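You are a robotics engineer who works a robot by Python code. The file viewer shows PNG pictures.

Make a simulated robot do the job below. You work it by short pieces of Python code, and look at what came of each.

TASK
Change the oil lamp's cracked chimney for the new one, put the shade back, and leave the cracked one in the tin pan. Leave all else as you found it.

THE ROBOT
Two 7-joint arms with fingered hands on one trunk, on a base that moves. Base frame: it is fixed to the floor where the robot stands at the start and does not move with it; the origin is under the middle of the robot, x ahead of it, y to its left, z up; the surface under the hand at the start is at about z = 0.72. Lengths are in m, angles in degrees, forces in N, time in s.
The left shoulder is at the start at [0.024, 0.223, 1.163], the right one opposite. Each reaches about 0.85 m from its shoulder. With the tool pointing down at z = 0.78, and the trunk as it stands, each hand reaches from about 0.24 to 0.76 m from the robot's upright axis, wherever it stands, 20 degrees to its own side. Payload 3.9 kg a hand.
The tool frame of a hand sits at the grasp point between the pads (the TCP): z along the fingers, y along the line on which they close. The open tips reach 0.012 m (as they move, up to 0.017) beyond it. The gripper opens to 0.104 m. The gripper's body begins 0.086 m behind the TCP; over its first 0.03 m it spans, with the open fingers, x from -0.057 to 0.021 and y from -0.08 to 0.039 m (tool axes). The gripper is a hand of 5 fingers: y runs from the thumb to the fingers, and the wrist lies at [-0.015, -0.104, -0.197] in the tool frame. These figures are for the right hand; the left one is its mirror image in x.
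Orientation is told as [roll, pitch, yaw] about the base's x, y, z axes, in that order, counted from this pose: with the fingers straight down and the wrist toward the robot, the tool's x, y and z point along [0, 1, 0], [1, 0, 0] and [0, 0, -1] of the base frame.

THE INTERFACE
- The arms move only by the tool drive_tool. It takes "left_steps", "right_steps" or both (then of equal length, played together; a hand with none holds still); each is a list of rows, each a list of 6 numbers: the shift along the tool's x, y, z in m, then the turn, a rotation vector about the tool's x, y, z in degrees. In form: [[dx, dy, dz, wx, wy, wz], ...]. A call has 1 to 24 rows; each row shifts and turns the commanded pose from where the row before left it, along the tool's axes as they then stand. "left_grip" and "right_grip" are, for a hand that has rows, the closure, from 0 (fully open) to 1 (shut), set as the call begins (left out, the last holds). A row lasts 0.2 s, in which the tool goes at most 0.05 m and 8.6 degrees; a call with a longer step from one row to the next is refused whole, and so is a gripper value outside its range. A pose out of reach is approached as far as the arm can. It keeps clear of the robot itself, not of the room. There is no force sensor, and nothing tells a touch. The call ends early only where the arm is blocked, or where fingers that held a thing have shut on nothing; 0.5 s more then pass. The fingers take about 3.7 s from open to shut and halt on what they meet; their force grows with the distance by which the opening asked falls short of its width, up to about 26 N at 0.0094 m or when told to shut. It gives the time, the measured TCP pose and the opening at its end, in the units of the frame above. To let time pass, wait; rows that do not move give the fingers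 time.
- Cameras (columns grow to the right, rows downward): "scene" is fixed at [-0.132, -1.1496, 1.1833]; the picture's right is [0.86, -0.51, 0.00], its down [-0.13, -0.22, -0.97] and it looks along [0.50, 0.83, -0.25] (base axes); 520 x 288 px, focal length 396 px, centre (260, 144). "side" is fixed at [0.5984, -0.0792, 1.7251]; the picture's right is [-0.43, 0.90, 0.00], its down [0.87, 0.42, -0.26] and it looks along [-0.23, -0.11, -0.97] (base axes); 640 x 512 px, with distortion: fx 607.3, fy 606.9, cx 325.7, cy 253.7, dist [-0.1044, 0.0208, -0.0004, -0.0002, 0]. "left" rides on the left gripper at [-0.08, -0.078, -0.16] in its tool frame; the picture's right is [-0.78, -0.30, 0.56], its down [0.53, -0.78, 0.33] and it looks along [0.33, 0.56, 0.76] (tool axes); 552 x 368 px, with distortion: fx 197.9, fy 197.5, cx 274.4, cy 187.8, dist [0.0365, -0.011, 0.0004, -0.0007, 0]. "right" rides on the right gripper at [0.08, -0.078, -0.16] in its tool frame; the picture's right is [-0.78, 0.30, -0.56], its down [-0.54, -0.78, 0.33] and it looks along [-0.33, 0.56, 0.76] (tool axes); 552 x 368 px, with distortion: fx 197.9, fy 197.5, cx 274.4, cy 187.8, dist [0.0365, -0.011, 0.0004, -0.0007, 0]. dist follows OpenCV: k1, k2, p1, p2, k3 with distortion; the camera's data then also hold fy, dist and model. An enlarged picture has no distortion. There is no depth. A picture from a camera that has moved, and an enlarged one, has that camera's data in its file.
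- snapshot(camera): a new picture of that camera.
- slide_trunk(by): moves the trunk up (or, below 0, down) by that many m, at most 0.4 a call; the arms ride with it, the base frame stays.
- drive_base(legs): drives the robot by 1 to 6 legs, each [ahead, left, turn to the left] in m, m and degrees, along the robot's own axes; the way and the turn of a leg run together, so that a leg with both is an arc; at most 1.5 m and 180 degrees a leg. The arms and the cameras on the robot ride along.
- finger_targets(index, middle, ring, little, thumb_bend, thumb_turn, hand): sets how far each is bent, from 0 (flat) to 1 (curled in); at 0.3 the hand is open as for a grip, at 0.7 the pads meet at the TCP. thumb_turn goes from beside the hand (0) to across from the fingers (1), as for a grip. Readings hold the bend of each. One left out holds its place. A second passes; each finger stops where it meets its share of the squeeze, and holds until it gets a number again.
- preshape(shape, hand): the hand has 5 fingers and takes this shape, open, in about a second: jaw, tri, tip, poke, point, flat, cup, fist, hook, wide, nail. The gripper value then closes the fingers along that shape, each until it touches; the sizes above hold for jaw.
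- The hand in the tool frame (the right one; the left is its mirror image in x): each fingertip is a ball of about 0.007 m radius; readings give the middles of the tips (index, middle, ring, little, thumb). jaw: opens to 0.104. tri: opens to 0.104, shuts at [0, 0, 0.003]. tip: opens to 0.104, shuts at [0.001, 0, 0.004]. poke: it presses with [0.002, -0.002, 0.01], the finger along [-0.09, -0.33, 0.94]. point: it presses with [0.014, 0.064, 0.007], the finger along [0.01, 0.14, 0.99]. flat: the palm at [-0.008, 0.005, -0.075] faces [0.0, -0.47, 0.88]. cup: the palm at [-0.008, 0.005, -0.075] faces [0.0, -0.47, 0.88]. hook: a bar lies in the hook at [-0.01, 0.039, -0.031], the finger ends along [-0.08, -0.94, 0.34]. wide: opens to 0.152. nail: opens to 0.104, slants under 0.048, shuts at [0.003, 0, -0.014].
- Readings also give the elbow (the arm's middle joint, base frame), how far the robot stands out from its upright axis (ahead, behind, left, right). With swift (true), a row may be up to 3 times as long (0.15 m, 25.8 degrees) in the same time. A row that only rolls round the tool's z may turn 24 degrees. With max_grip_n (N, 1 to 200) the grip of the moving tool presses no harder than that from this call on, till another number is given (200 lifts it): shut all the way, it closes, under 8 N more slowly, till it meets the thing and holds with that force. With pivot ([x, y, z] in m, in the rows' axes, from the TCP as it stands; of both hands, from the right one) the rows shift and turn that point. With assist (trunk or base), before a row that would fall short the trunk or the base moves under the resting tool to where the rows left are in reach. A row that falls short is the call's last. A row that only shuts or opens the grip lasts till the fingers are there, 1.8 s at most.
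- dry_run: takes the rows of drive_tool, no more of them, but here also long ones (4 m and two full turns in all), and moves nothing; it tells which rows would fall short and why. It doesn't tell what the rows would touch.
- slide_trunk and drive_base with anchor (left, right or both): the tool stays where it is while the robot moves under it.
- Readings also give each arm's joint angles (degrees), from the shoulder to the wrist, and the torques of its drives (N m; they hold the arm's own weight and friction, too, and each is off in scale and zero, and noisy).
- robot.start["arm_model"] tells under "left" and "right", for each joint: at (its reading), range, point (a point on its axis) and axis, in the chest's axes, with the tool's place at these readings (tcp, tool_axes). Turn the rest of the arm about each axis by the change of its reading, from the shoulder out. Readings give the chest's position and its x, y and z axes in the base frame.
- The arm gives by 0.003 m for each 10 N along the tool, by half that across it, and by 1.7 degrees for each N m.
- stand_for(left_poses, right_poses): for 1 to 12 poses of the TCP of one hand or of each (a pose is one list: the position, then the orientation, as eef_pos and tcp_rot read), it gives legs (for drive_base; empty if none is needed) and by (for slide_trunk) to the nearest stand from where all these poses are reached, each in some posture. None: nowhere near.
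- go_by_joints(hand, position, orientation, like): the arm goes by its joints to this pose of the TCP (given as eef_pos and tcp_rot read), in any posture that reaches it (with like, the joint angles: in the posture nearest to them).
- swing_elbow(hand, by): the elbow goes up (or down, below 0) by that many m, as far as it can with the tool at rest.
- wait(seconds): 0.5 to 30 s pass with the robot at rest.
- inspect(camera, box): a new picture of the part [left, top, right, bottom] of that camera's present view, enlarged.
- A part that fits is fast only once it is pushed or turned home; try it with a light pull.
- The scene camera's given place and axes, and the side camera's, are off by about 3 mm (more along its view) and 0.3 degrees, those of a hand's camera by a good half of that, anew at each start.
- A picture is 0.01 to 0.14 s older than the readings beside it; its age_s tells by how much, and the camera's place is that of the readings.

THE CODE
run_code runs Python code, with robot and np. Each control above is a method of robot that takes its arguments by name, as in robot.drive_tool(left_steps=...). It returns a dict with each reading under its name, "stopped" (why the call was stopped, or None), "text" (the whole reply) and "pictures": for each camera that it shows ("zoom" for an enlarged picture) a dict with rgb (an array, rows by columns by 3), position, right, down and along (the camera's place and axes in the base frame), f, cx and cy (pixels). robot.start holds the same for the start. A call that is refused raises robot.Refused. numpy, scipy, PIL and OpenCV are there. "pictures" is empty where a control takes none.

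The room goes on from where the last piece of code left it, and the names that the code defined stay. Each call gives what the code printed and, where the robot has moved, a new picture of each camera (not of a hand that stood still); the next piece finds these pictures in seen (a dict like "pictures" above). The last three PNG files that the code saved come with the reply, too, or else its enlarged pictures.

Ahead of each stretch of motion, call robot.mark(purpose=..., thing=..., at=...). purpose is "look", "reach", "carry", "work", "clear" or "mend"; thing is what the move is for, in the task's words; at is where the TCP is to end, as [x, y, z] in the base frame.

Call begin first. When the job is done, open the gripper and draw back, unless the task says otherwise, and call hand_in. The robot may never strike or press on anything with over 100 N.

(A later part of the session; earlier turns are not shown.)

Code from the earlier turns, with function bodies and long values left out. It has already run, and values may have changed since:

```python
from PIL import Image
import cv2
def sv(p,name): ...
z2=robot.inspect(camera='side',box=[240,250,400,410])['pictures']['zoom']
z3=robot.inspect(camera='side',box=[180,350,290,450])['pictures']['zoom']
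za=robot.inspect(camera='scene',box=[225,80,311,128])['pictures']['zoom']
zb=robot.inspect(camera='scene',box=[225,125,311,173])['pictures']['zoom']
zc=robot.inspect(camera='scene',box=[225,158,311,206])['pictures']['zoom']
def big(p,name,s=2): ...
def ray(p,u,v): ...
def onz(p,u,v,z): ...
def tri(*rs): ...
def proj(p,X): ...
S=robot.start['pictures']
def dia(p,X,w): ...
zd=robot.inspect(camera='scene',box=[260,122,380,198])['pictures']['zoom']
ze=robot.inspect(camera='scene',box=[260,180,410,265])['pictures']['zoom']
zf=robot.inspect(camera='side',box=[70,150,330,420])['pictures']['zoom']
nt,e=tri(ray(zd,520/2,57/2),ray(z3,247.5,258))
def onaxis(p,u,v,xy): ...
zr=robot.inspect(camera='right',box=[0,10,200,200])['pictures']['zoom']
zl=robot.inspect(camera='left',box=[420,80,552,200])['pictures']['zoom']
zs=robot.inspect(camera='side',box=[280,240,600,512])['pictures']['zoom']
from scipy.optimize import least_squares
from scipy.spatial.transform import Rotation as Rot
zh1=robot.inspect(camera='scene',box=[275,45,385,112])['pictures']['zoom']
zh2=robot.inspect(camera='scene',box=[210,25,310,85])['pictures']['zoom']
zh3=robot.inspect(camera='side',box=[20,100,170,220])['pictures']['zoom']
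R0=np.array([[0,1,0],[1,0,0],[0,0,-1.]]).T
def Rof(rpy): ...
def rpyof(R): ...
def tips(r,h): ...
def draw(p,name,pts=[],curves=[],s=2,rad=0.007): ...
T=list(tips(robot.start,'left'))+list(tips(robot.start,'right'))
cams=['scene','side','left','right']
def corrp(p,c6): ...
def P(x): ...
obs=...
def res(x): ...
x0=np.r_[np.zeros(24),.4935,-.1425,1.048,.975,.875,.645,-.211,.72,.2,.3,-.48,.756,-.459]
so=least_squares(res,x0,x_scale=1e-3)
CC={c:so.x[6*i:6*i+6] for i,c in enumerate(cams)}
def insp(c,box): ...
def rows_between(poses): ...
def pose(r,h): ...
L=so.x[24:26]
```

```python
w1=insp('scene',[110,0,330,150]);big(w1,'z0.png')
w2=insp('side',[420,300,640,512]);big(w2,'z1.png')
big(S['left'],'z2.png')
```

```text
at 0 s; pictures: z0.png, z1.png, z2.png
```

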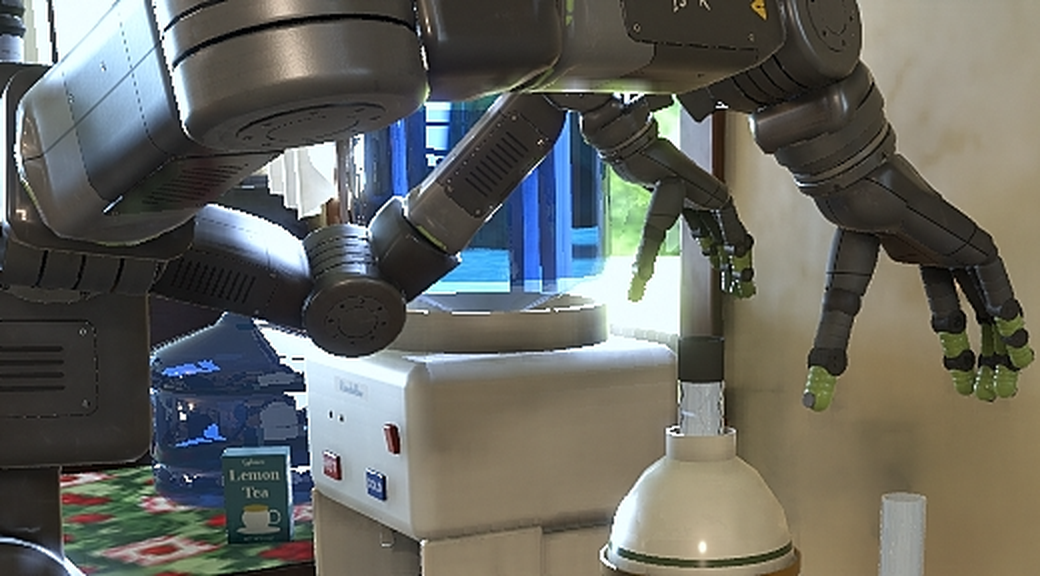

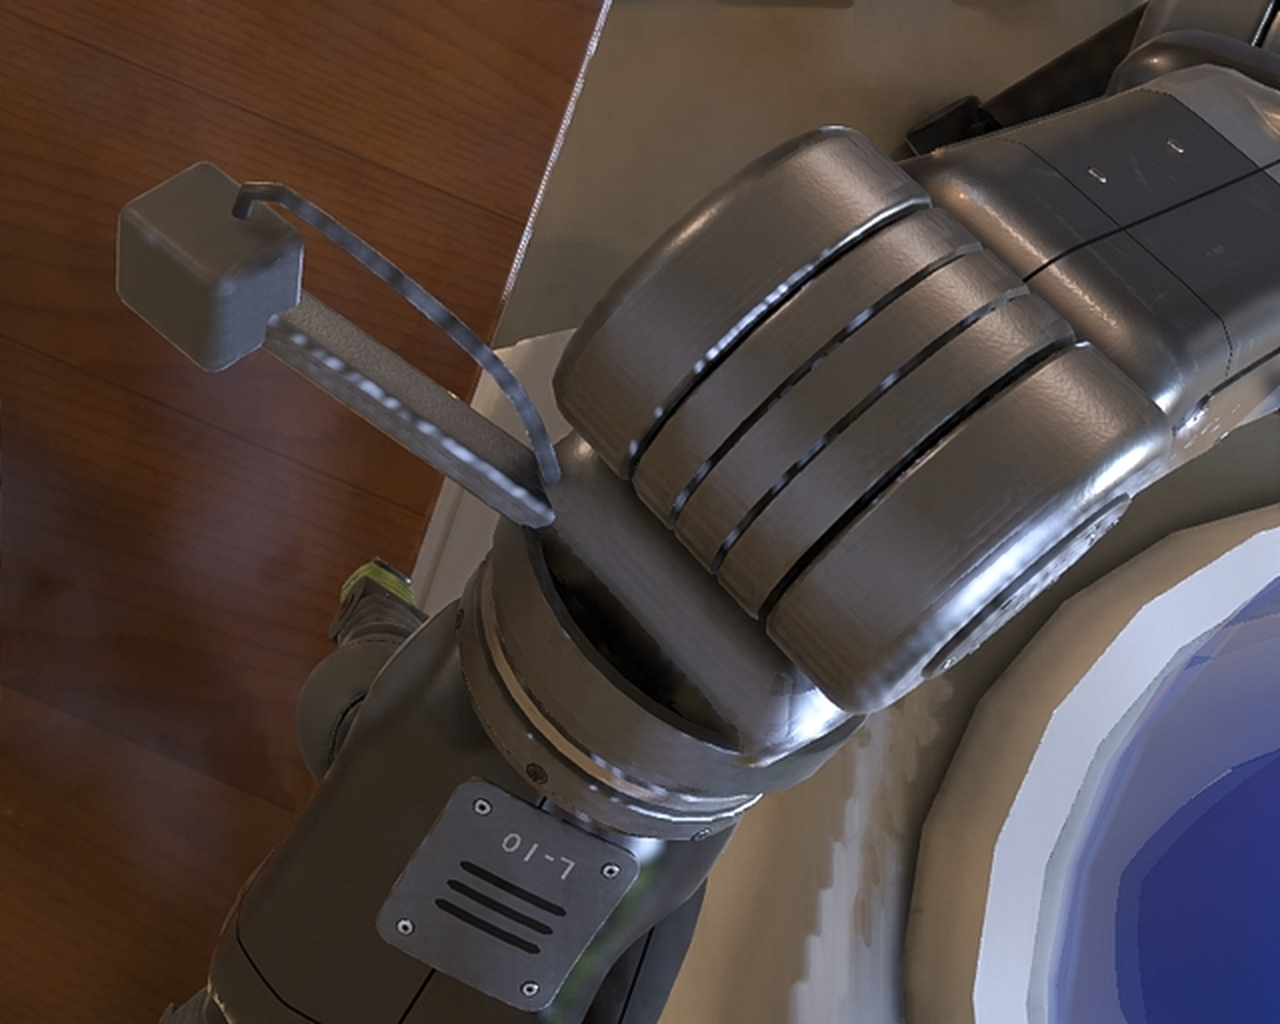

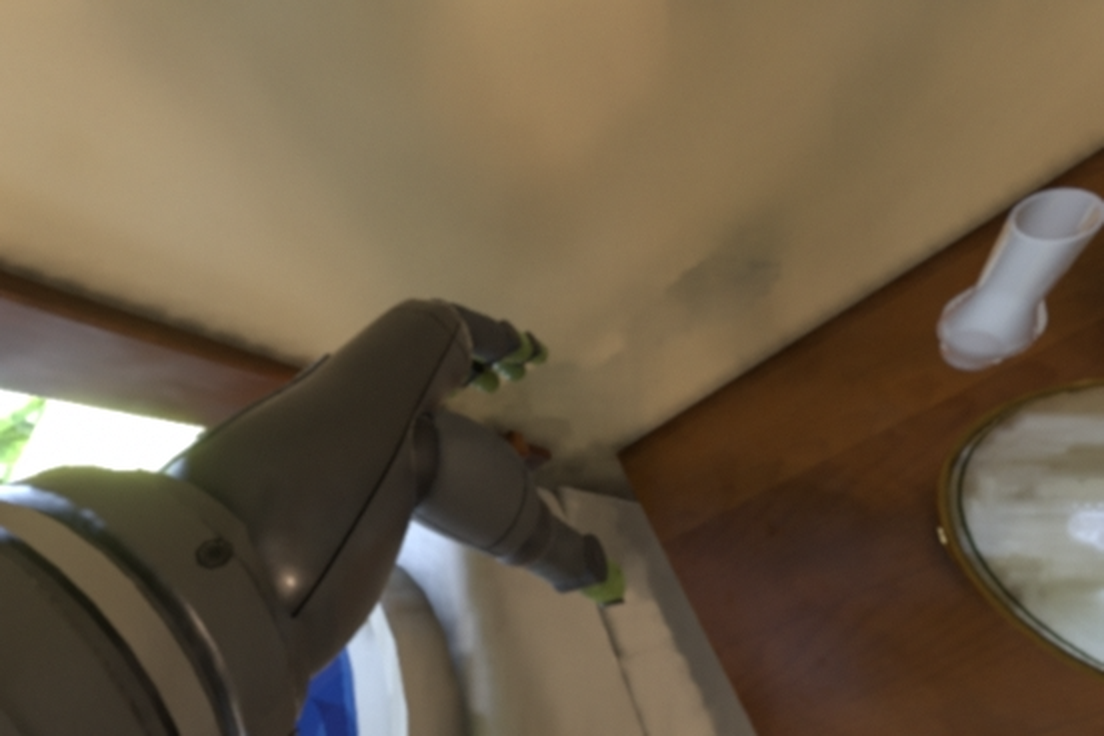

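```python
robot.mark(purpose='reach',thing='shade',at=[float(L[0]),float(L[1]),0.972])
r=robot.preshape(shape='tri',hand='left');print(r['text'])
a=insp('scene',[210,25,310,85]);draw(a,'z0.png',tips(r,'left'))
b=insp('left',[170,130,370,330]);draw(b,'z1.png',tips(r,'left'))
```

```text
clock: 0.9
left_eef_pos: [0.6063, 0.0647, 1.0688]
left_tcp_rot: [0.1, 0.1, 0.1]
left_opening: 0.1022
left_shape: tri
left_bend: [0.31, 0.3, 0.92, 0.92, 0.3, 0.97]
left_fingertips: [[-0.0087, 0.0581, 0.0034], [0.0088, 0.0599, 0.004], [0.025, -0.0075, -0.0505], [0.0359, -0.0106, -0.0564], [0.0001, -0.0594, 0.0021]]
left_joint angles: [72.8, 4.5, -33.8, 79.7, 21.8, -105.2, 33.4]
left_joint torques: [24.76, -1.19, 2.67, 5.54, -0.27, 0.47, -0.01]
left_elbow: [0.3346, 0.2397, 1.069]
right_eef_pos: [0.4481, -0.4378, 1.0519]
right_tcp_rot: [0.1, 0.2, 0.1]
right_opening: 0.1037
right_shape: jaw
right_bend: [0.3, 0.3, 0.3, 0.3, 0.3, 0.97]
right_fingertips: [[0.0065, 0.058, 0.003], [-0.0112, 0.0592, 0.0045], [-0.0286, 0.0594, -0.0002], [-0.0426, 0.0568, -0.0189], [-0.0004, -0.059, 0.0019]]
right_joint angles: [-4.8, 103.9, 13.1, 108.4, 89.9, -56.5, 25.4]
right_joint torques: [8.31, 11.07, 4.68, -1.54, -0.29, 0.56, 0.0]
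right_elbow: [0.0519, -0.5408, 1.2446]
trunk travel left (down, up): [-0.279, 0.112]
robot x, y, heading: [0.0007, -0.0018, -0.0]
stands out: [0.683, 0.379, 0.307, 0.613]
chest position: [-0.0143, -0.0032, 1.1643]
chest axes: [[0.9988, 0.0001, -0.0482], [0.0, 1.0, 0.0019], [0.0482, -0.0019, 0.9988]]
at 1 s; pictures: scene, side, z0.png, z1.png
```

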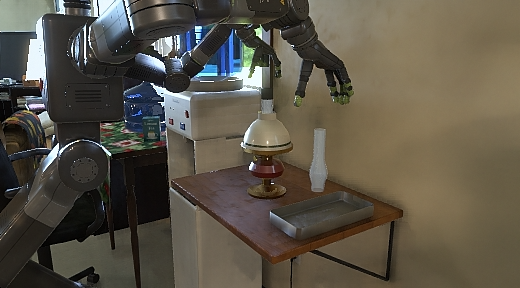

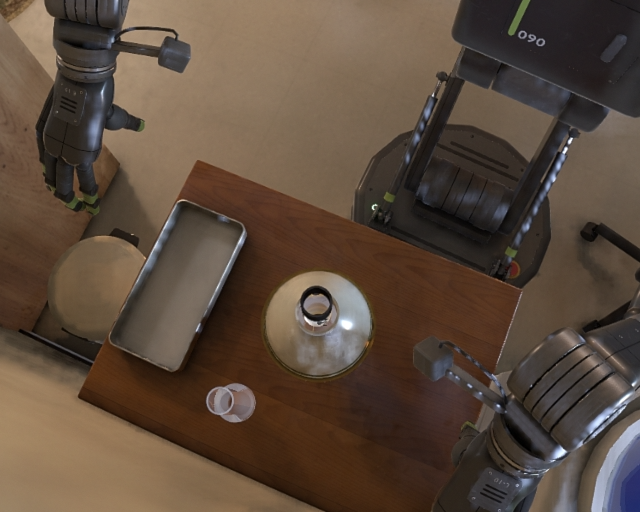

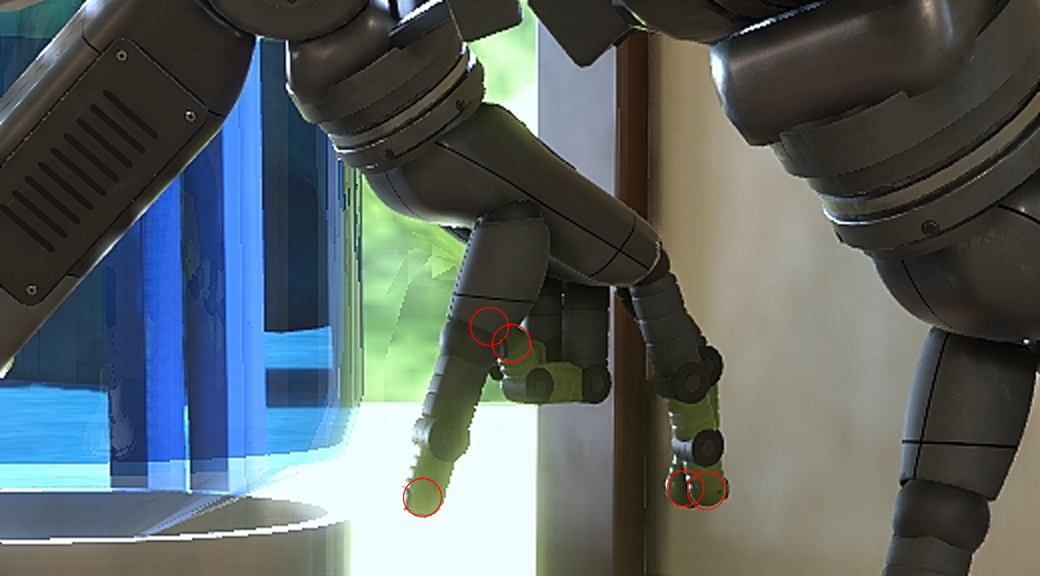

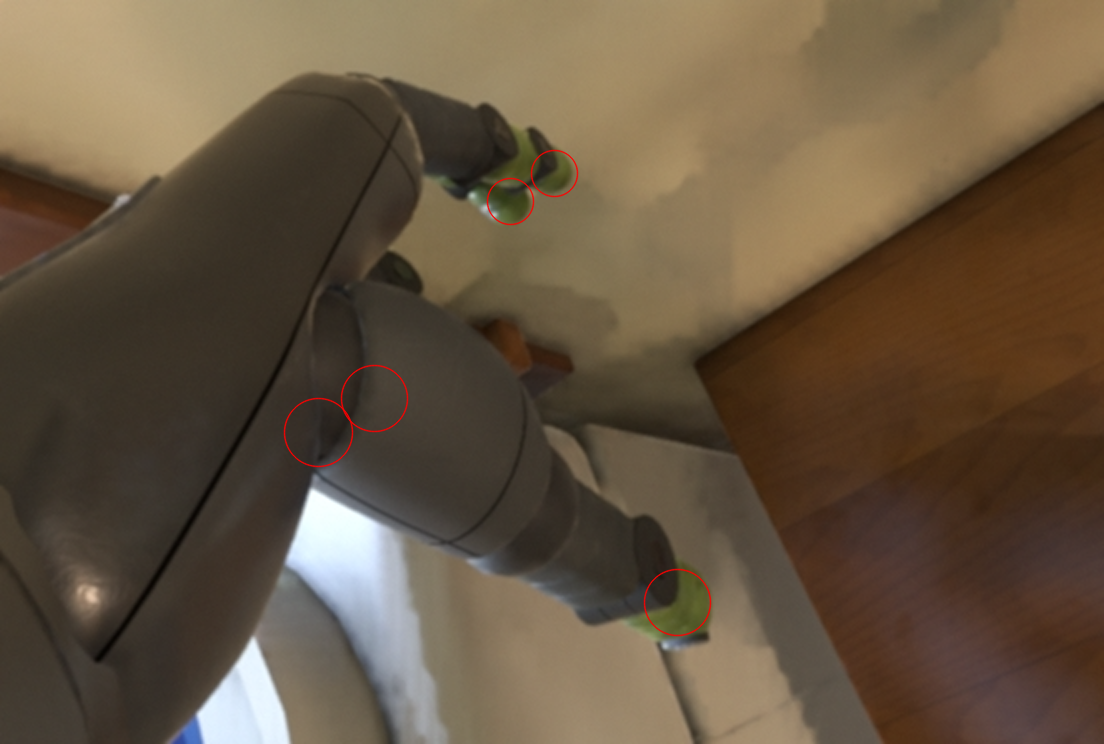

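```python
from scipy.interpolate import PchipInterpolator
from scipy.spatial.transform import Slerp
def path(way,v=0.035,w=7.5,nmin=2,ease=True):
    # smooth path through the poses of way, eased at both ends
    ps=np.array([p for p,_ in way]); Rs=Rot.from_matrix([R for _,R in way])
    seg=[max(np.linalg.norm(ps[i+1]-ps[i])/v,np.degrees((Rs[i].inv()*Rs[i+1]).magnitude())/w,1e-6) for i in range(len(ps)-1)]
    s=np.r_[0,np.cumsum(seg)]; f=PchipInterpolator(s,ps); sl=Slerp(s,Rs)
    n=max(nmin,int(np.ceil(s[-1]+(1.8 if ease else 0))))
    while True:
        wt=np.ones(n)
        if ease:
            wt=np.minimum(1,np.minimum(.35+.4*np.arange(n),.3+.35*np.arange(n)[::-1]))
        t=np.clip(np.r_[0,np.cumsum(wt)]/wt.sum()*s[-1],0,s[-1])
        poses=[(f(x),sl(x).as_matrix()) for x in t]; rows=np.array(rows_between(poses))
        if np.linalg.norm(rows[:,:3],axis=1).max()<0.049 and np.linalg.norm(rows[:,3:],axis=1).max()<8.5: return poses
        n+=1
def show(r,h):
    print('t',r['clock'],'stopped',r['stopped'])
    for k in ['eef_pos','tcp_rot','opening','bend','fingertips','joint angles','joint torques','elbow']: print(' ',h,k,np.array(r[h+'_'+k]).tolist())
    print('  chest',r['chest position'])
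def go(h,way,grip=None,v=0.035,w=7.5,nmin=2,ease=True,**kw):
    global r
    rows=rows_between(path([pose(r,h)]+way,v,w,nmin,ease))
    for i in range(0,len(rows),24):
        a={h+'_steps':rows[i:i+24]}
        if grip is not None: a[h+'_grip']=grip
        r=robot.drive_tool(**a,**kw)
        if r['stopped']: print(r['text']);break
    print(len(rows),'rows');show(r,h)
RS=Rof([-36,0,0]); gS=np.r_[L[0],L[1]+0.002,0.972]
go('left',[(gS+[0.004,0.085,0.035],RS),(gS+[0,0.03,0.012],RS),(gS,RS)],grip=0.15)
def circ(c,d,n=90): t=np.linspace(0,2*np.pi,n,endpoint=False); return np.array(c)+np.c_[d/2*np.cos(t),d/2*np.sin(t),0*t]
def look(c,X,half):
    p=dict(S[c])
    if c in('left','right'):
        p0,Ra=pose(robot.start,c);p1,Rb=pose(r,c);M=Rb@Ra.T
        p['position']=p1+M@(p['position']-p0)
        for k in('right','down','along'):p[k]=M@p[k]
    u,v=proj(p,np.array(X,float))[0];H,W=p['rgb'].shape[:2]
    hv=half*p['f']/((np.array(X)-p['position'])@p['along']);hu=hv*W/H
    return insp(c,[max(0,u-hu),max(0,v-hv),min(W,u+hu),min(H,v+hv)])
cs=[circ([*L,.9777],.0552),circ([*L,.9577],.0552),circ([*L,1.0506],.036)]
for i,c in enumerate(['scene','side','left']): draw(look(c,gS+[0,0,.02],.08),f'z{i}.png',tips(r,'left')[[0,1,4]],cs)
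```

```text
10 rows
t 4.0 stopped None
  left eef_pos [0.4888, -0.1397, 0.9742]
  left tcp_rot [-36.1, 0.0, -0.1]
  left opening 0.0874
  left bend [0.36, 0.36, 0.95, 0.96, 0.37, 0.98]
  left fingertips [[-0.0087, 0.0508, 0.0037], [0.0078, 0.0514, 0.0039], [0.0244, -0.0076, -0.0551], [0.0364, -0.0078, -0.062], [-0.0005, -0.052, 0.0032]]
  left joint angles [55.9, 5.6, -54.5, 101.5, 27.1, -79.2, 80.5]
  left joint torques [19.11, -2.07, 4.11, 5.56, -0.34, 0.62, -0.06]
  left elbow [0.2924, 0.2385, 0.9774]
  chest [-0.0165, -0.0028, 1.1654]
at 4 s; pictures: scene, left, side, z0.png, z1.png, z2.png
```

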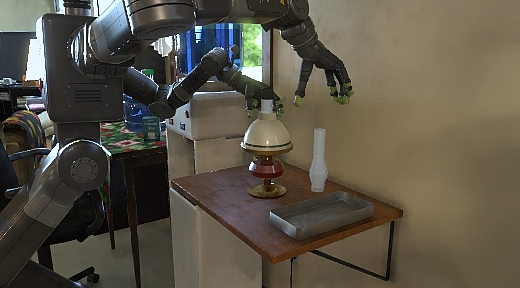

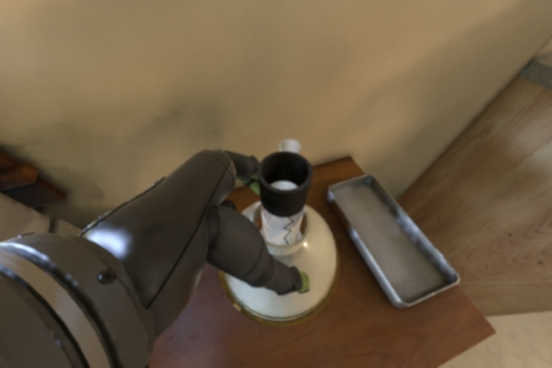

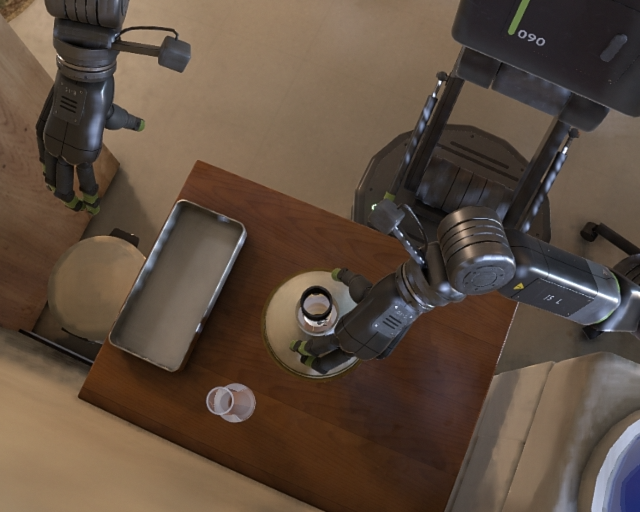

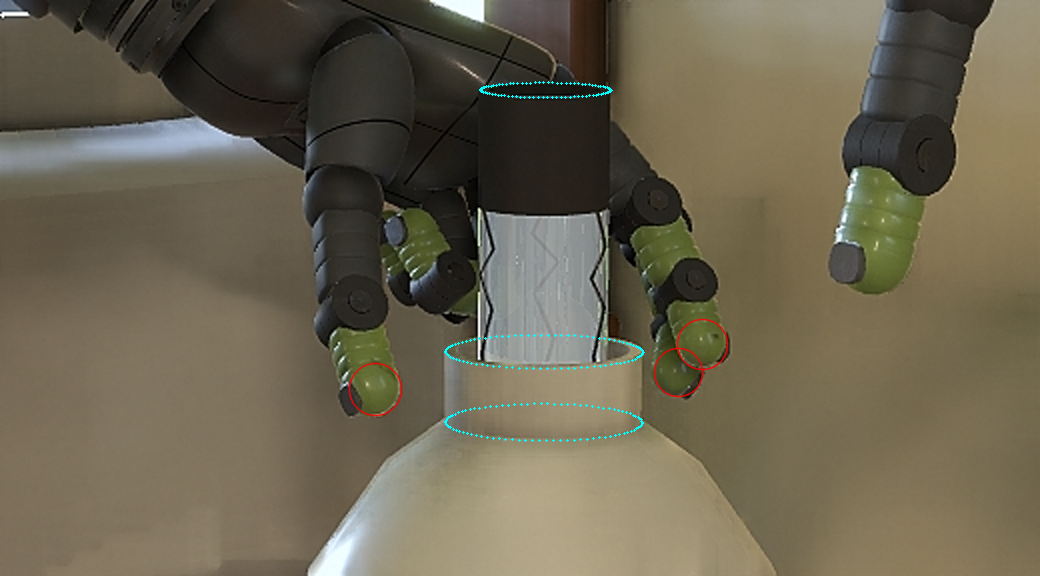

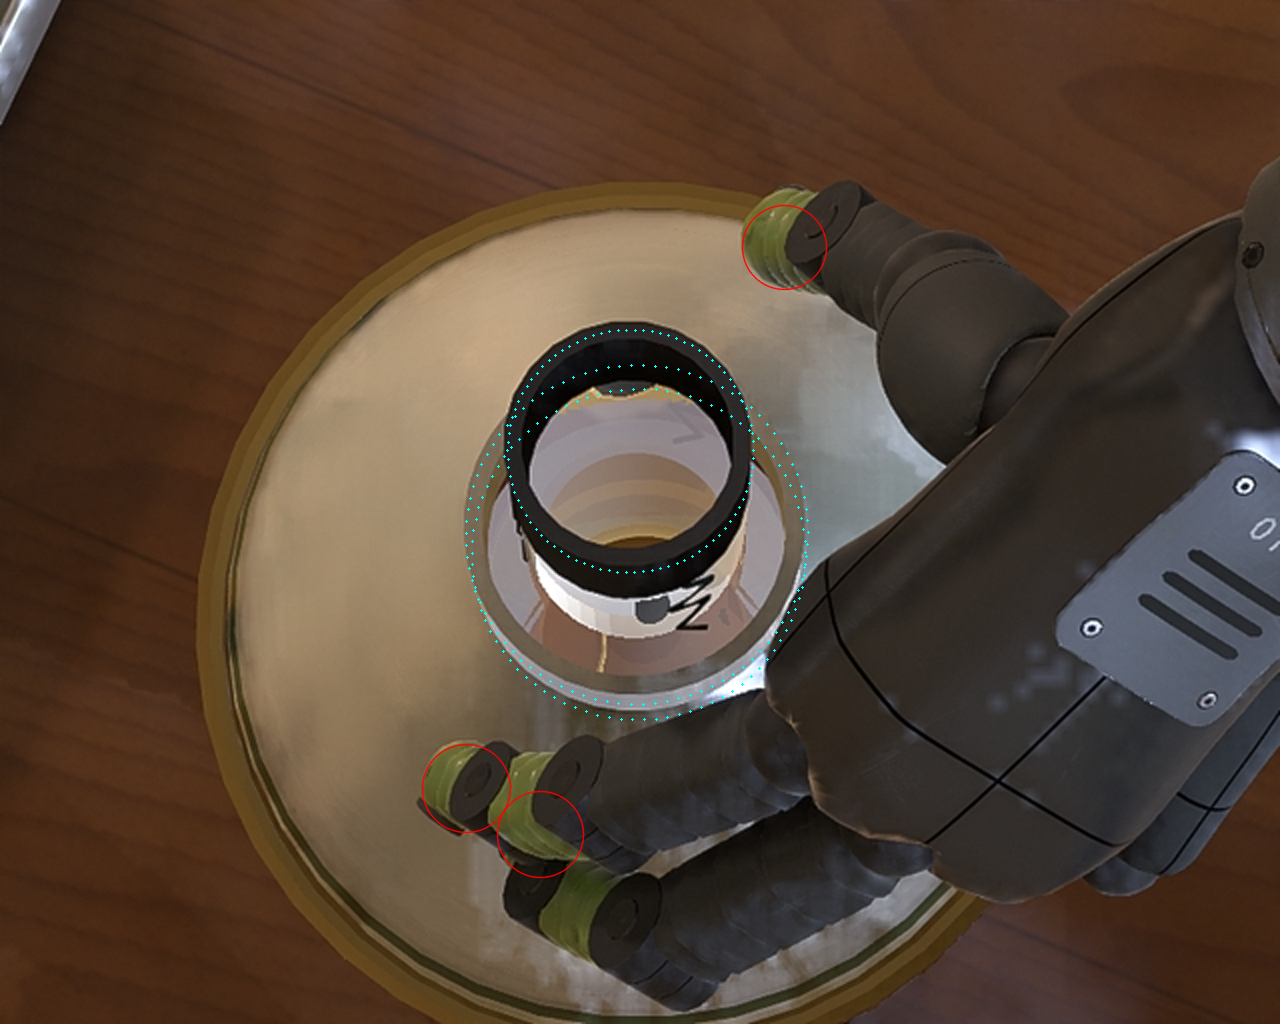

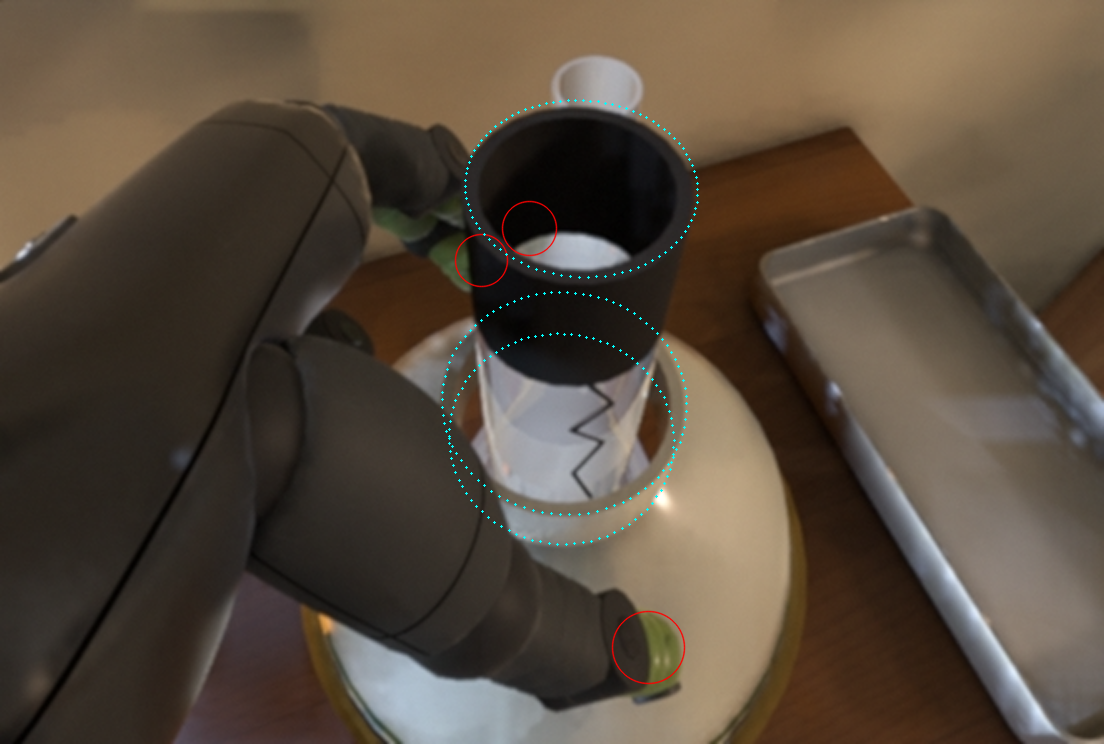

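```python
gS=np.array([0.4908,-0.1403,0.9718])
go('left',[(gS,RS)],grip=1.0,nmin=2,ease=False,max_grip_n=16)
print(r['text'])
for i,c in enumerate(['scene','side','left']): draw(look(c,gS+[0,0,.0],.08),f'z{i}.png',tips(r,'left')[[0,1,4]],cs)
print(tips(r,'left')-[*L,0])
```

```text
2 rows
t 4.9 stopped None
  left eef_pos [0.4925, -0.1389, 0.9732]
  left tcp_rot [-36.1, 0.0, -0.1]
  left opening 0.0648
  left bend [0.47, 0.44, 0.95, 0.96, 0.44, 0.99]
  left fingertips [[-0.0087, 0.0374, 0.0035], [0.008, 0.0407, 0.0041], [0.0244, -0.0076, -0.0551], [0.0364, -0.0078, -0.062], [0.0001, -0.0414, 0.0032]]
  left joint angles [55.8, 5.5, -54.5, 100.8, 27.1, -78.5, 80.1]
  left joint torques [19.73, -1.95, 4.13, 5.52, -0.37, 0.55, -0.05]
  left elbow [0.2949, 0.2379, 0.9767]
  chest [-0.0165, -0.0028, 1.1654]
clock: 4.9
left_eef_pos: [0.4925, -0.1389, 0.9732]
left_tcp_rot: [-36.1, 0.0, -0.1]
left_opening: 0.0648
left_shape: tri
left_bend: [0.47, 0.44, 0.95, 0.96, 0.44, 0.99]
left_fingertips: [[-0.0087, 0.0374, 0.0035], [0.008, 0.0407, 0.0041], [0.0244, -0.0076, -0.0551], [0.0364, -0.0078, -0.062], [0.0001, -0.0414, 0.0032]]
left_joint angles: [55.8, 5.5, -54.5, 100.8, 27.1, -78.5, 80.1]
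left_joint torques: [19.73, -1.95, 4.13, 5.52, -0.37, 0.55, -0.05]
left_elbow: [0.2949, 0.2379, 0.9767]
right_eef_pos: [0.4477, -0.4377, 1.052]
right_tcp_rot: [0.1, 0.1, 0.1]
right_opening: 0.1037
right_shape: jaw
right_bend: [0.3, 0.3, 0.3, 0.3, 0.3, 0.97]
right_fingertips: [[0.0065, 0.058, 0.003], [-0.0112, 0.0592, 0.0045], [-0.0286, 0.0594, -0.0002], [-0.0426, 0.0568, -0.0189], [-0.0004, -0.059, 0.0019]]
right_joint angles: [-4.9, 104.0, 13.1, 108.4, 89.9, -56.4, 25.5]
right_joint torques: [7.6, 11.47, 4.8, -1.69, -0.29, 0.63, 0.02]
right_elbow: [0.0543, -0.5382, 1.2425]
left joints allow a turn about the tool's z of: [60.0, -120.0]
trunk travel left (down, up): [-0.279, 0.112]
robot x, y, heading: [0.0007, -0.0018, -0.0]
stands out: [0.562, 0.379, 0.303, 0.613]
chest position: [-0.0165, -0.0028, 1.1654]
chest axes: [[0.9989, 0.0001, -0.0475], [0.0, 1.0, 0.0022], [0.0475, -0.0022, 0.9989]]
[[ 0.0389 -0.0057  0.9755]
 [ 0.0422  0.0075  0.9652]
 [-0.006   0.0557  1.0033]
 [-0.0061  0.0694  1.0018]
 [-0.0399  0.0018  0.9706]]
at 5 s; pictures: scene, left, side, z0.png, z1.png, z2.png
```

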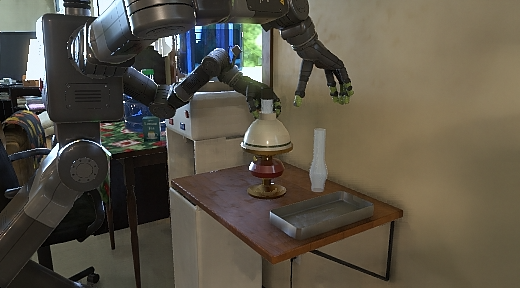

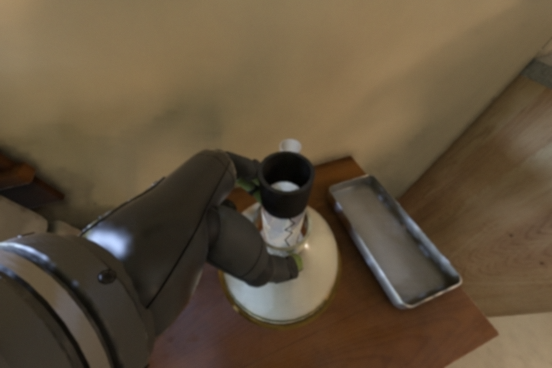

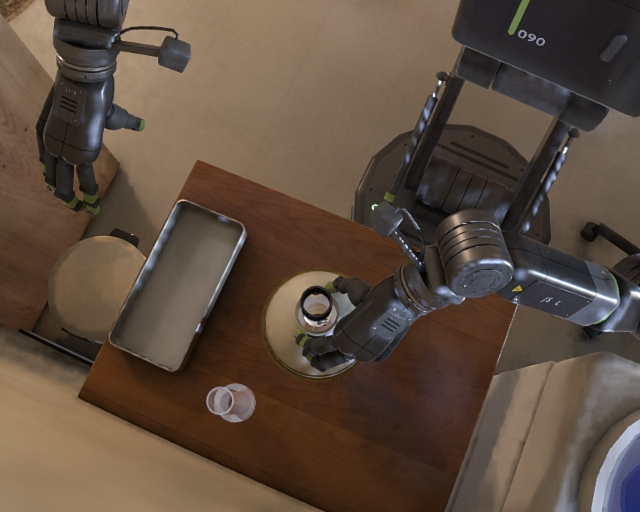

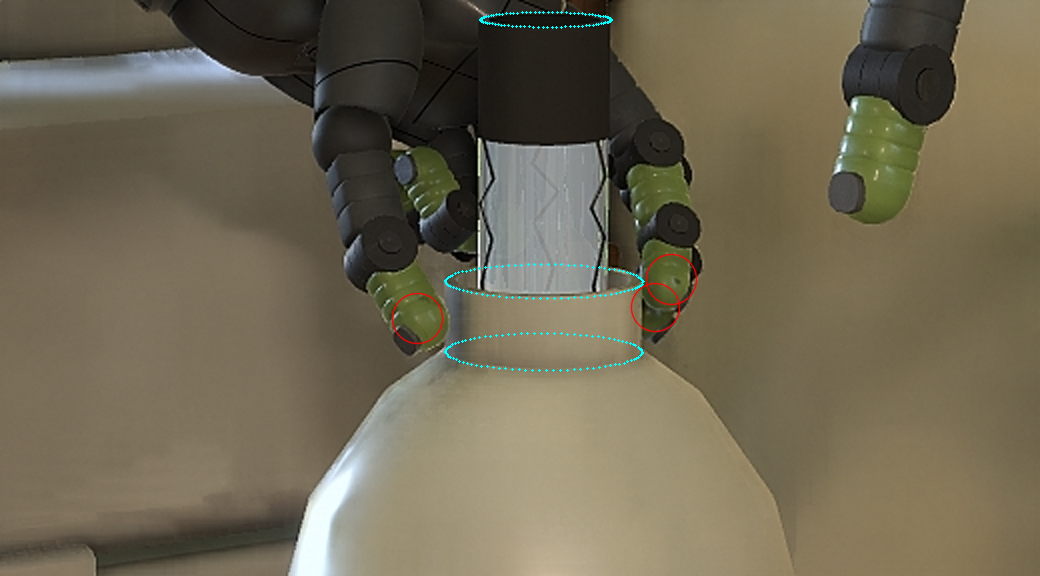

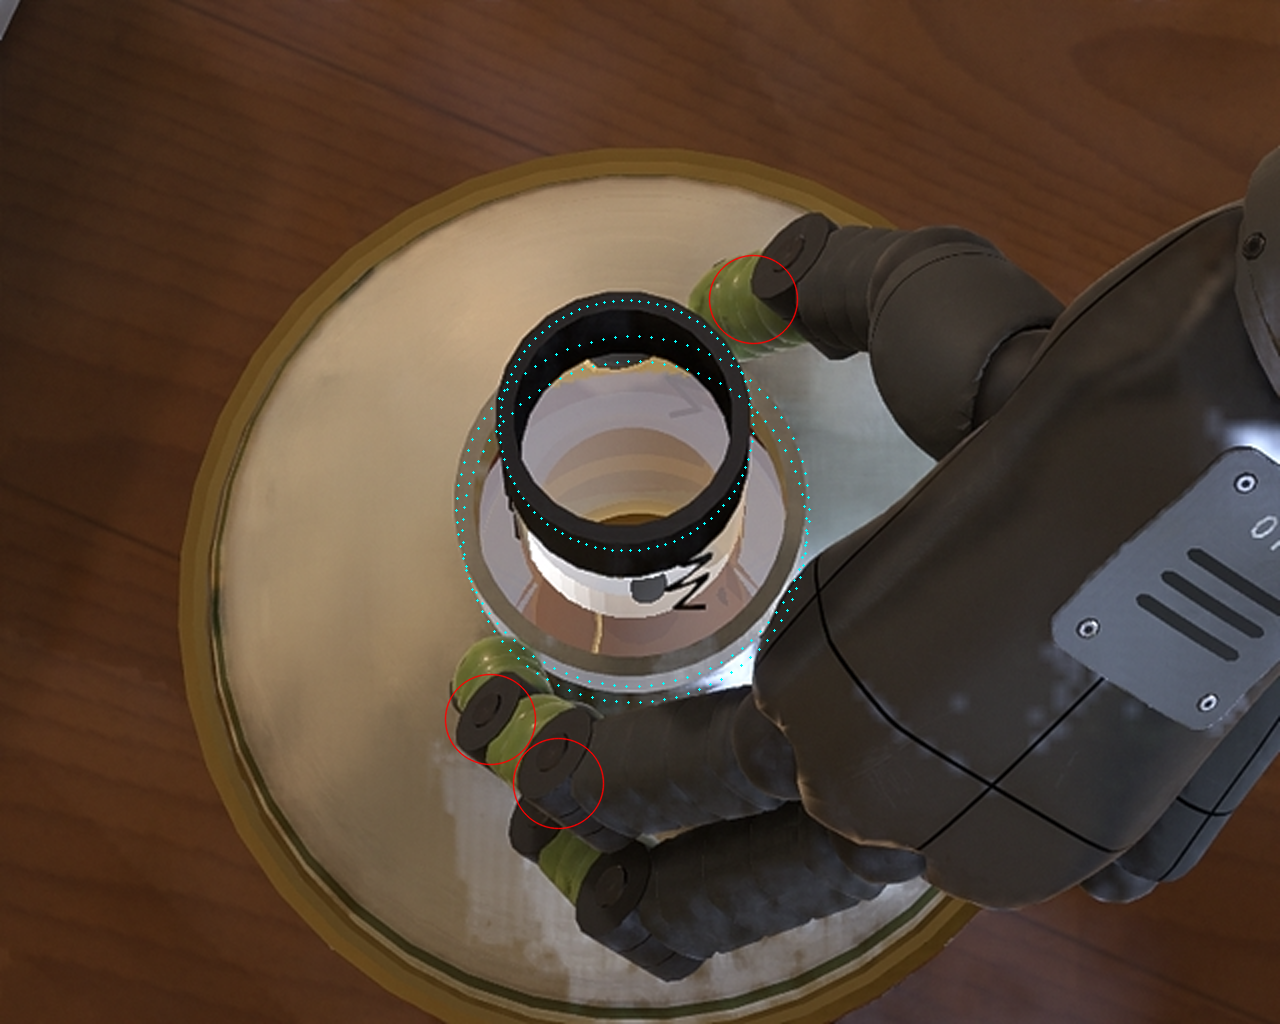

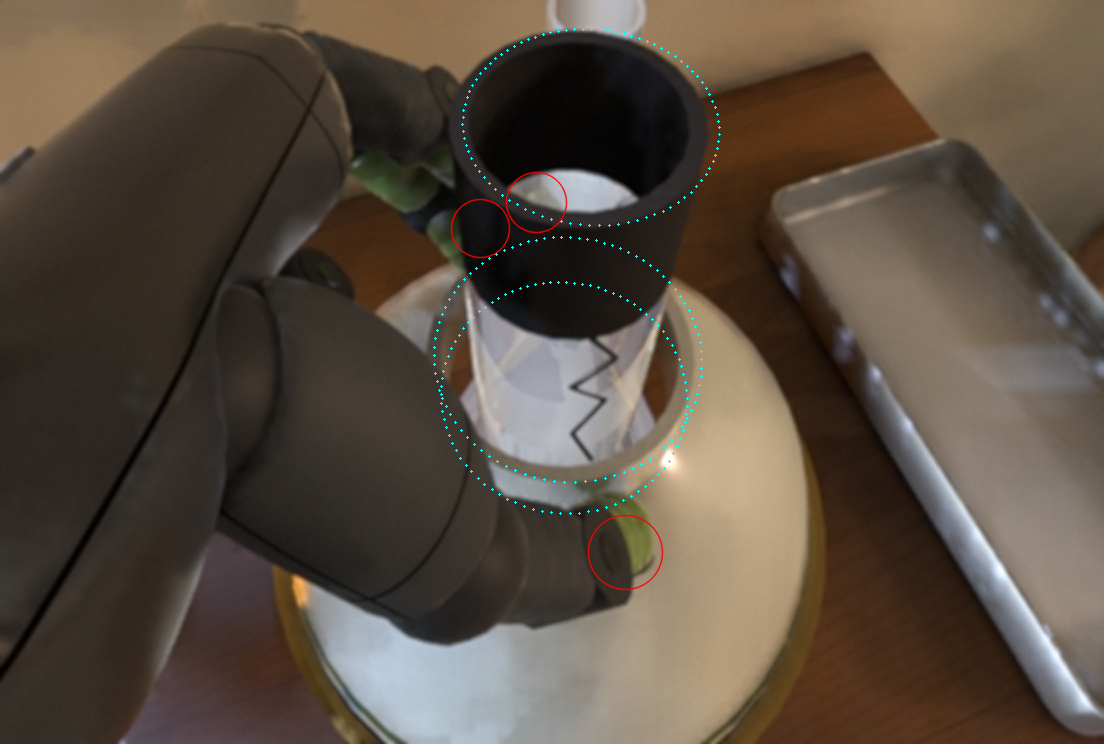

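```python
r=robot.snapshot(camera='scene');show(r,'left')
print(tips(r,'left')-[*L,0])
for i,c in enumerate(['scene','side','left']): draw(look(c,gS+[0,0,-.01],.05 if c=='scene' else .09),f'z{i}.png',tips(r,'left')[[0,1,4]],cs)
refL0=insp('left',[200,170,380,330]); refS0=insp('scene',[225,110,311,158]); refD0=insp('side',[250,265,390,385])
```

```text
Traceback (most recent call last):
  File "code11", line 2, in <module>
    r=robot.snapshot(camera='scene');show(r,'left')
                                     ~~~~^^^^^^^^^^
  File "code9", line 19, in show
    print('t',r['clock'],'stopped',r['stopped'])
              ~^^^^^^^^^
KeyError: 'clock'
at 5 s; pictures: none, as the robot has not moved
```

```python
r=robot.wait(seconds=0.5);show(r,'left')
print(tips(r,'left')-[*L,0])
for i,c in enumerate(['scene','side','left']): draw(look(c,gS+[0,0,-.01],.07 if c=='scene' else .09),f'z{i}.png',tips(r,'left')[[0,1,4]],cs)
refL0=insp('left',[200,170,380,330]); refS0=insp('scene',[225,110,311,158]); refD0=insp('side',[250,265,390,385])
```

```text
t 5.8 stopped None
  left eef_pos [0.4928, -0.1386, 0.9733]
  left tcp_rot [-36.1, 0.0, -0.1]
  left opening 0.0511
  left bend [0.51, 0.52, 0.95, 0.96, 0.49, 1.0]
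  left fingertips [[-0.0087, 0.032, 0.0041], [0.008, 0.0295, 0.0038], [0.0246, -0.0071, -0.0563], [0.0364, -0.0078, -0.062], [0.0, -0.0375, 0.0021]]
  left joint angles [55.8, 5.5, -54.5, 100.8, 27.1, -78.5, 80.1]
  left joint torques [19.53, -2.64, 3.91, 5.64, -0.22, 0.56, -0.07]
  left elbow [0.2949, 0.2379, 0.9767]
  chest [-0.0164, -0.0028, 1.1654]
[[ 0.0338 -0.0057  0.9751]
 [ 0.0313  0.008   0.9655]
 [-0.0052  0.0568  1.0043]
 [-0.0058  0.0697  1.0019]
 [-0.0357  0.0026  0.9716]]
at 6 s; pictures: scene, left, side, z0.png, z1.png, z2.png
```

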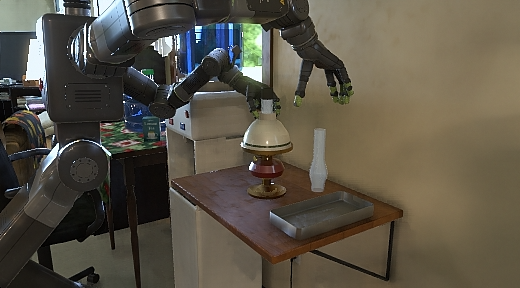

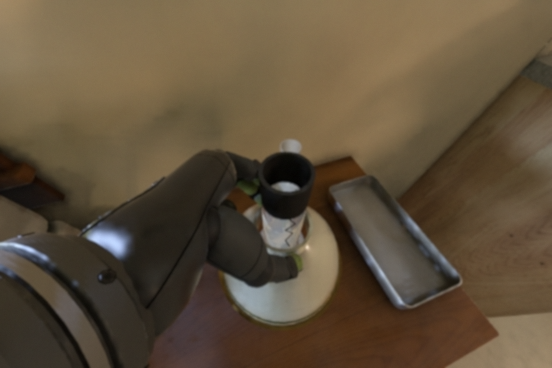

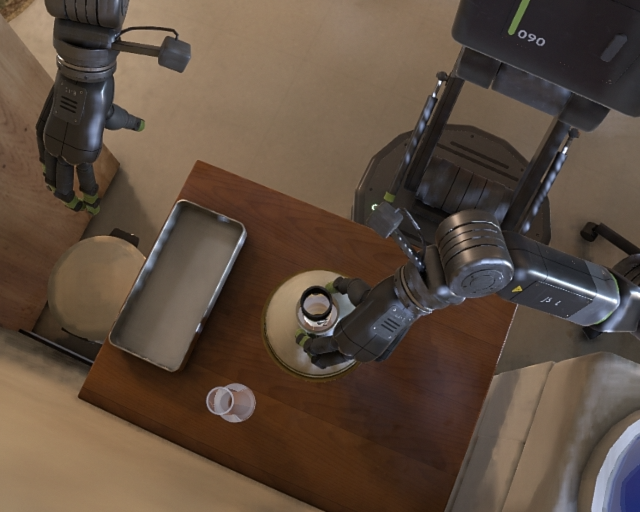

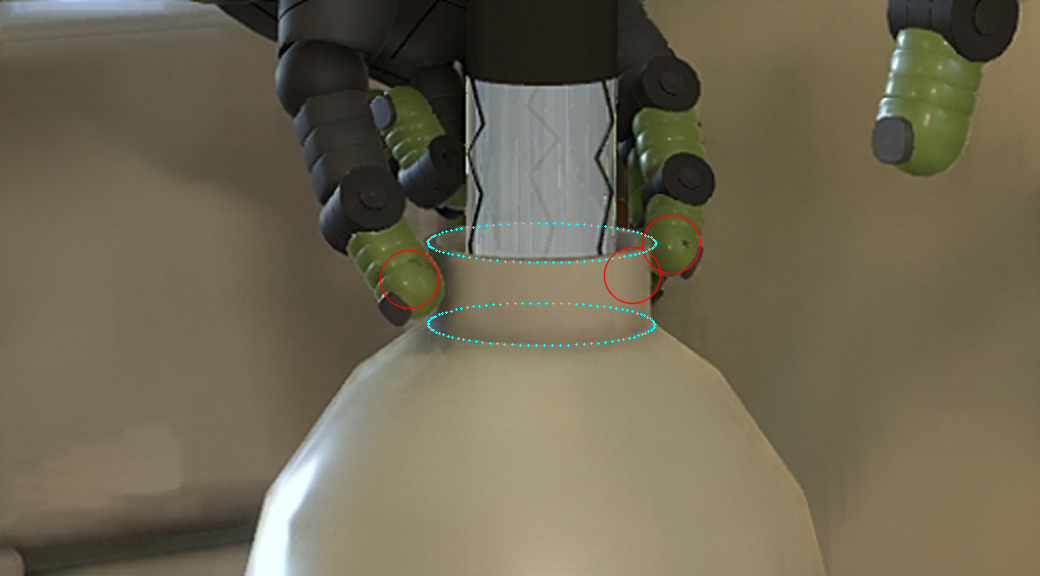

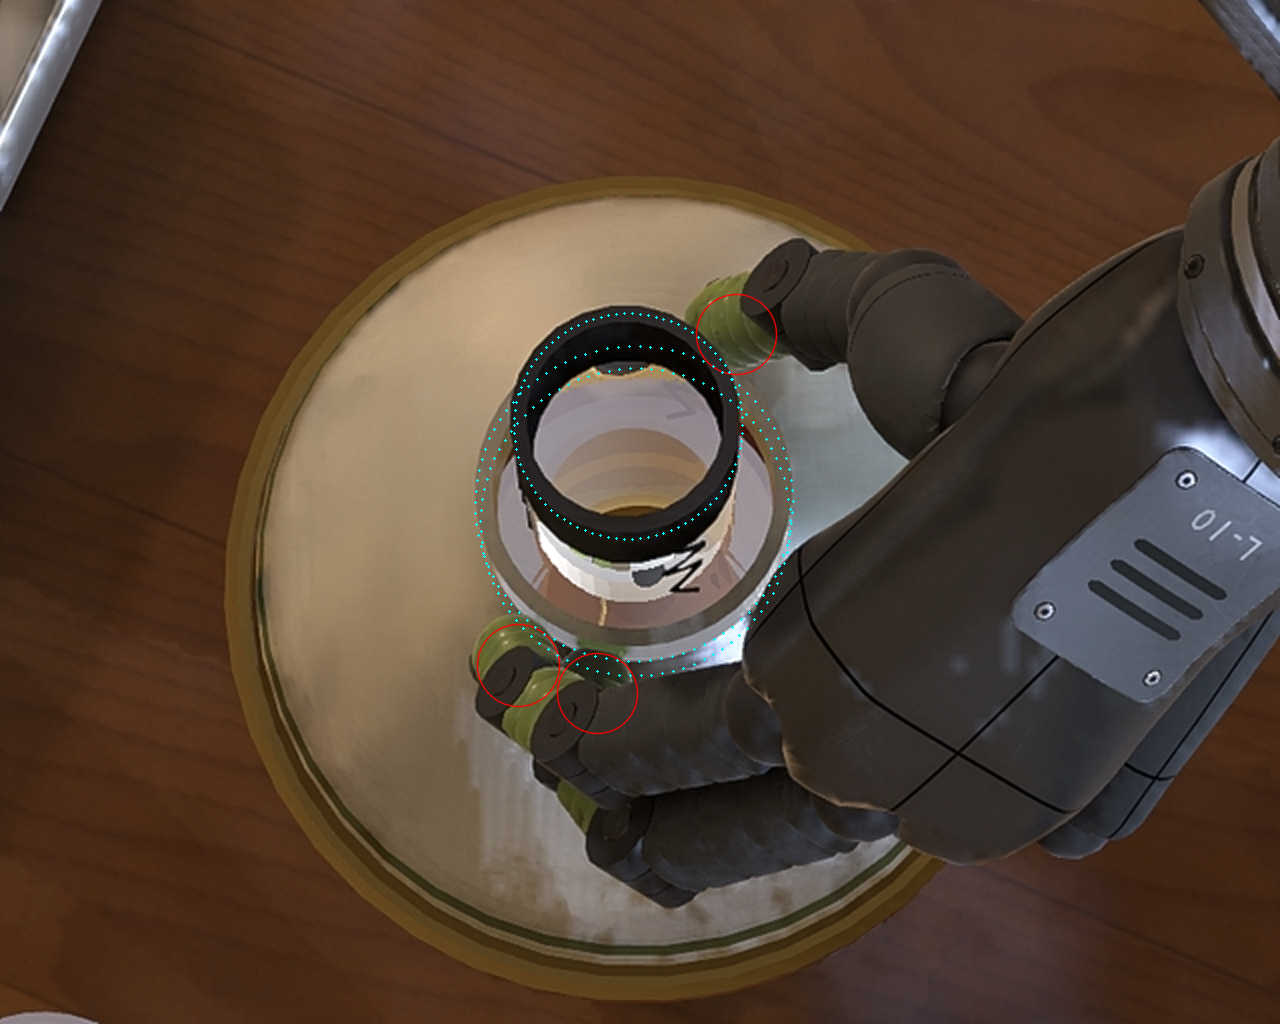

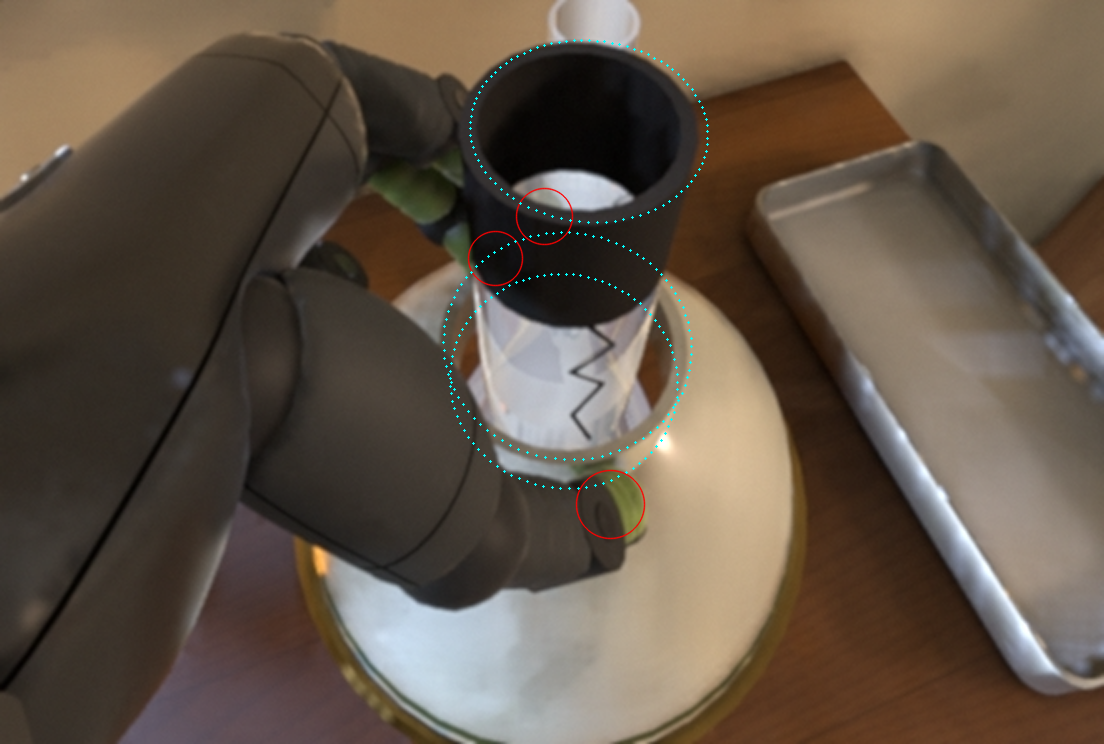

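```python
gS_read=np.array(r['left_eef_pos']); r_gS=r
CMD={'left':(np.array([0.4920,-0.1400,0.9720]),RS),'right':pose(r,'right')}
def go(h,way,grip=None,v=0.035,w=7.5,nmin=2,ease=True,**kw):
    global r
    rows=rows_between(path([CMD[h]]+way,v,w,nmin,ease))
    for i in range(0,len(rows),24):
        a={h+'_steps':rows[i:i+24]}
        if grip is not None: a[h+'_grip']=grip
        r=robot.drive_tool(**a,**kw)
        if r['stopped']: print(r['text']);CMD[h]=pose(r,h);break
    else: CMD[h]=(np.array(way[-1][0],float),way[-1][1])
    print(len(rows),'rows; cmd',CMD[h][0]);show(r,h)
gS=CMD['left'][0].copy()
robot.mark(purpose='carry',thing='shade',at=[0.46,0.04,1.185])
go('left',[(gS+[0,0,.03],RS)],v=0.012)
up=np.array([0,0,.03]);cs2=[circ([*L,.9777],.0552)+up,circ([*L,.868],.150)+up,circ([*L,1.0506],.036),circ([*L,.8772],.162)]
for i,c in enumerate(['scene','side','left']): draw(look(c,gS+[0,0,-.02],.11),f'z{i}.png',[],cs2)
```

```text
5 rows; cmd [ 0.492 -0.14   1.002]
t 7.2 stopped None
  left eef_pos [0.4933, -0.1409, 1.0012]
  left tcp_rot [-36.1, 0.1, -0.1]
  left opening 0.0454
  left bend [0.52, 0.53, 1.0, 1.0, 0.54, 1.0]
  left fingertips [[-0.0087, 0.0301, 0.0044], [0.0088, 0.0292, 0.0045], [0.0244, -0.0051, -0.0649], [0.0366, -0.0045, -0.0702], [0.0004, -0.0331, 0.0027]]
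  left joint angles [58.9, 4.1, -52.5, 100.8, 29.2, -82.0, 79.9]
  left joint torques [21.49, -3.22, 4.77, 5.71, -0.47, 1.0, -0.02]
  left elbow [0.3037, 0.2297, 0.9928]
  chest [-0.0162, -0.0029, 1.1654]
at 7 s; pictures: scene, left, side, z0.png, z1.png, z2.png
```

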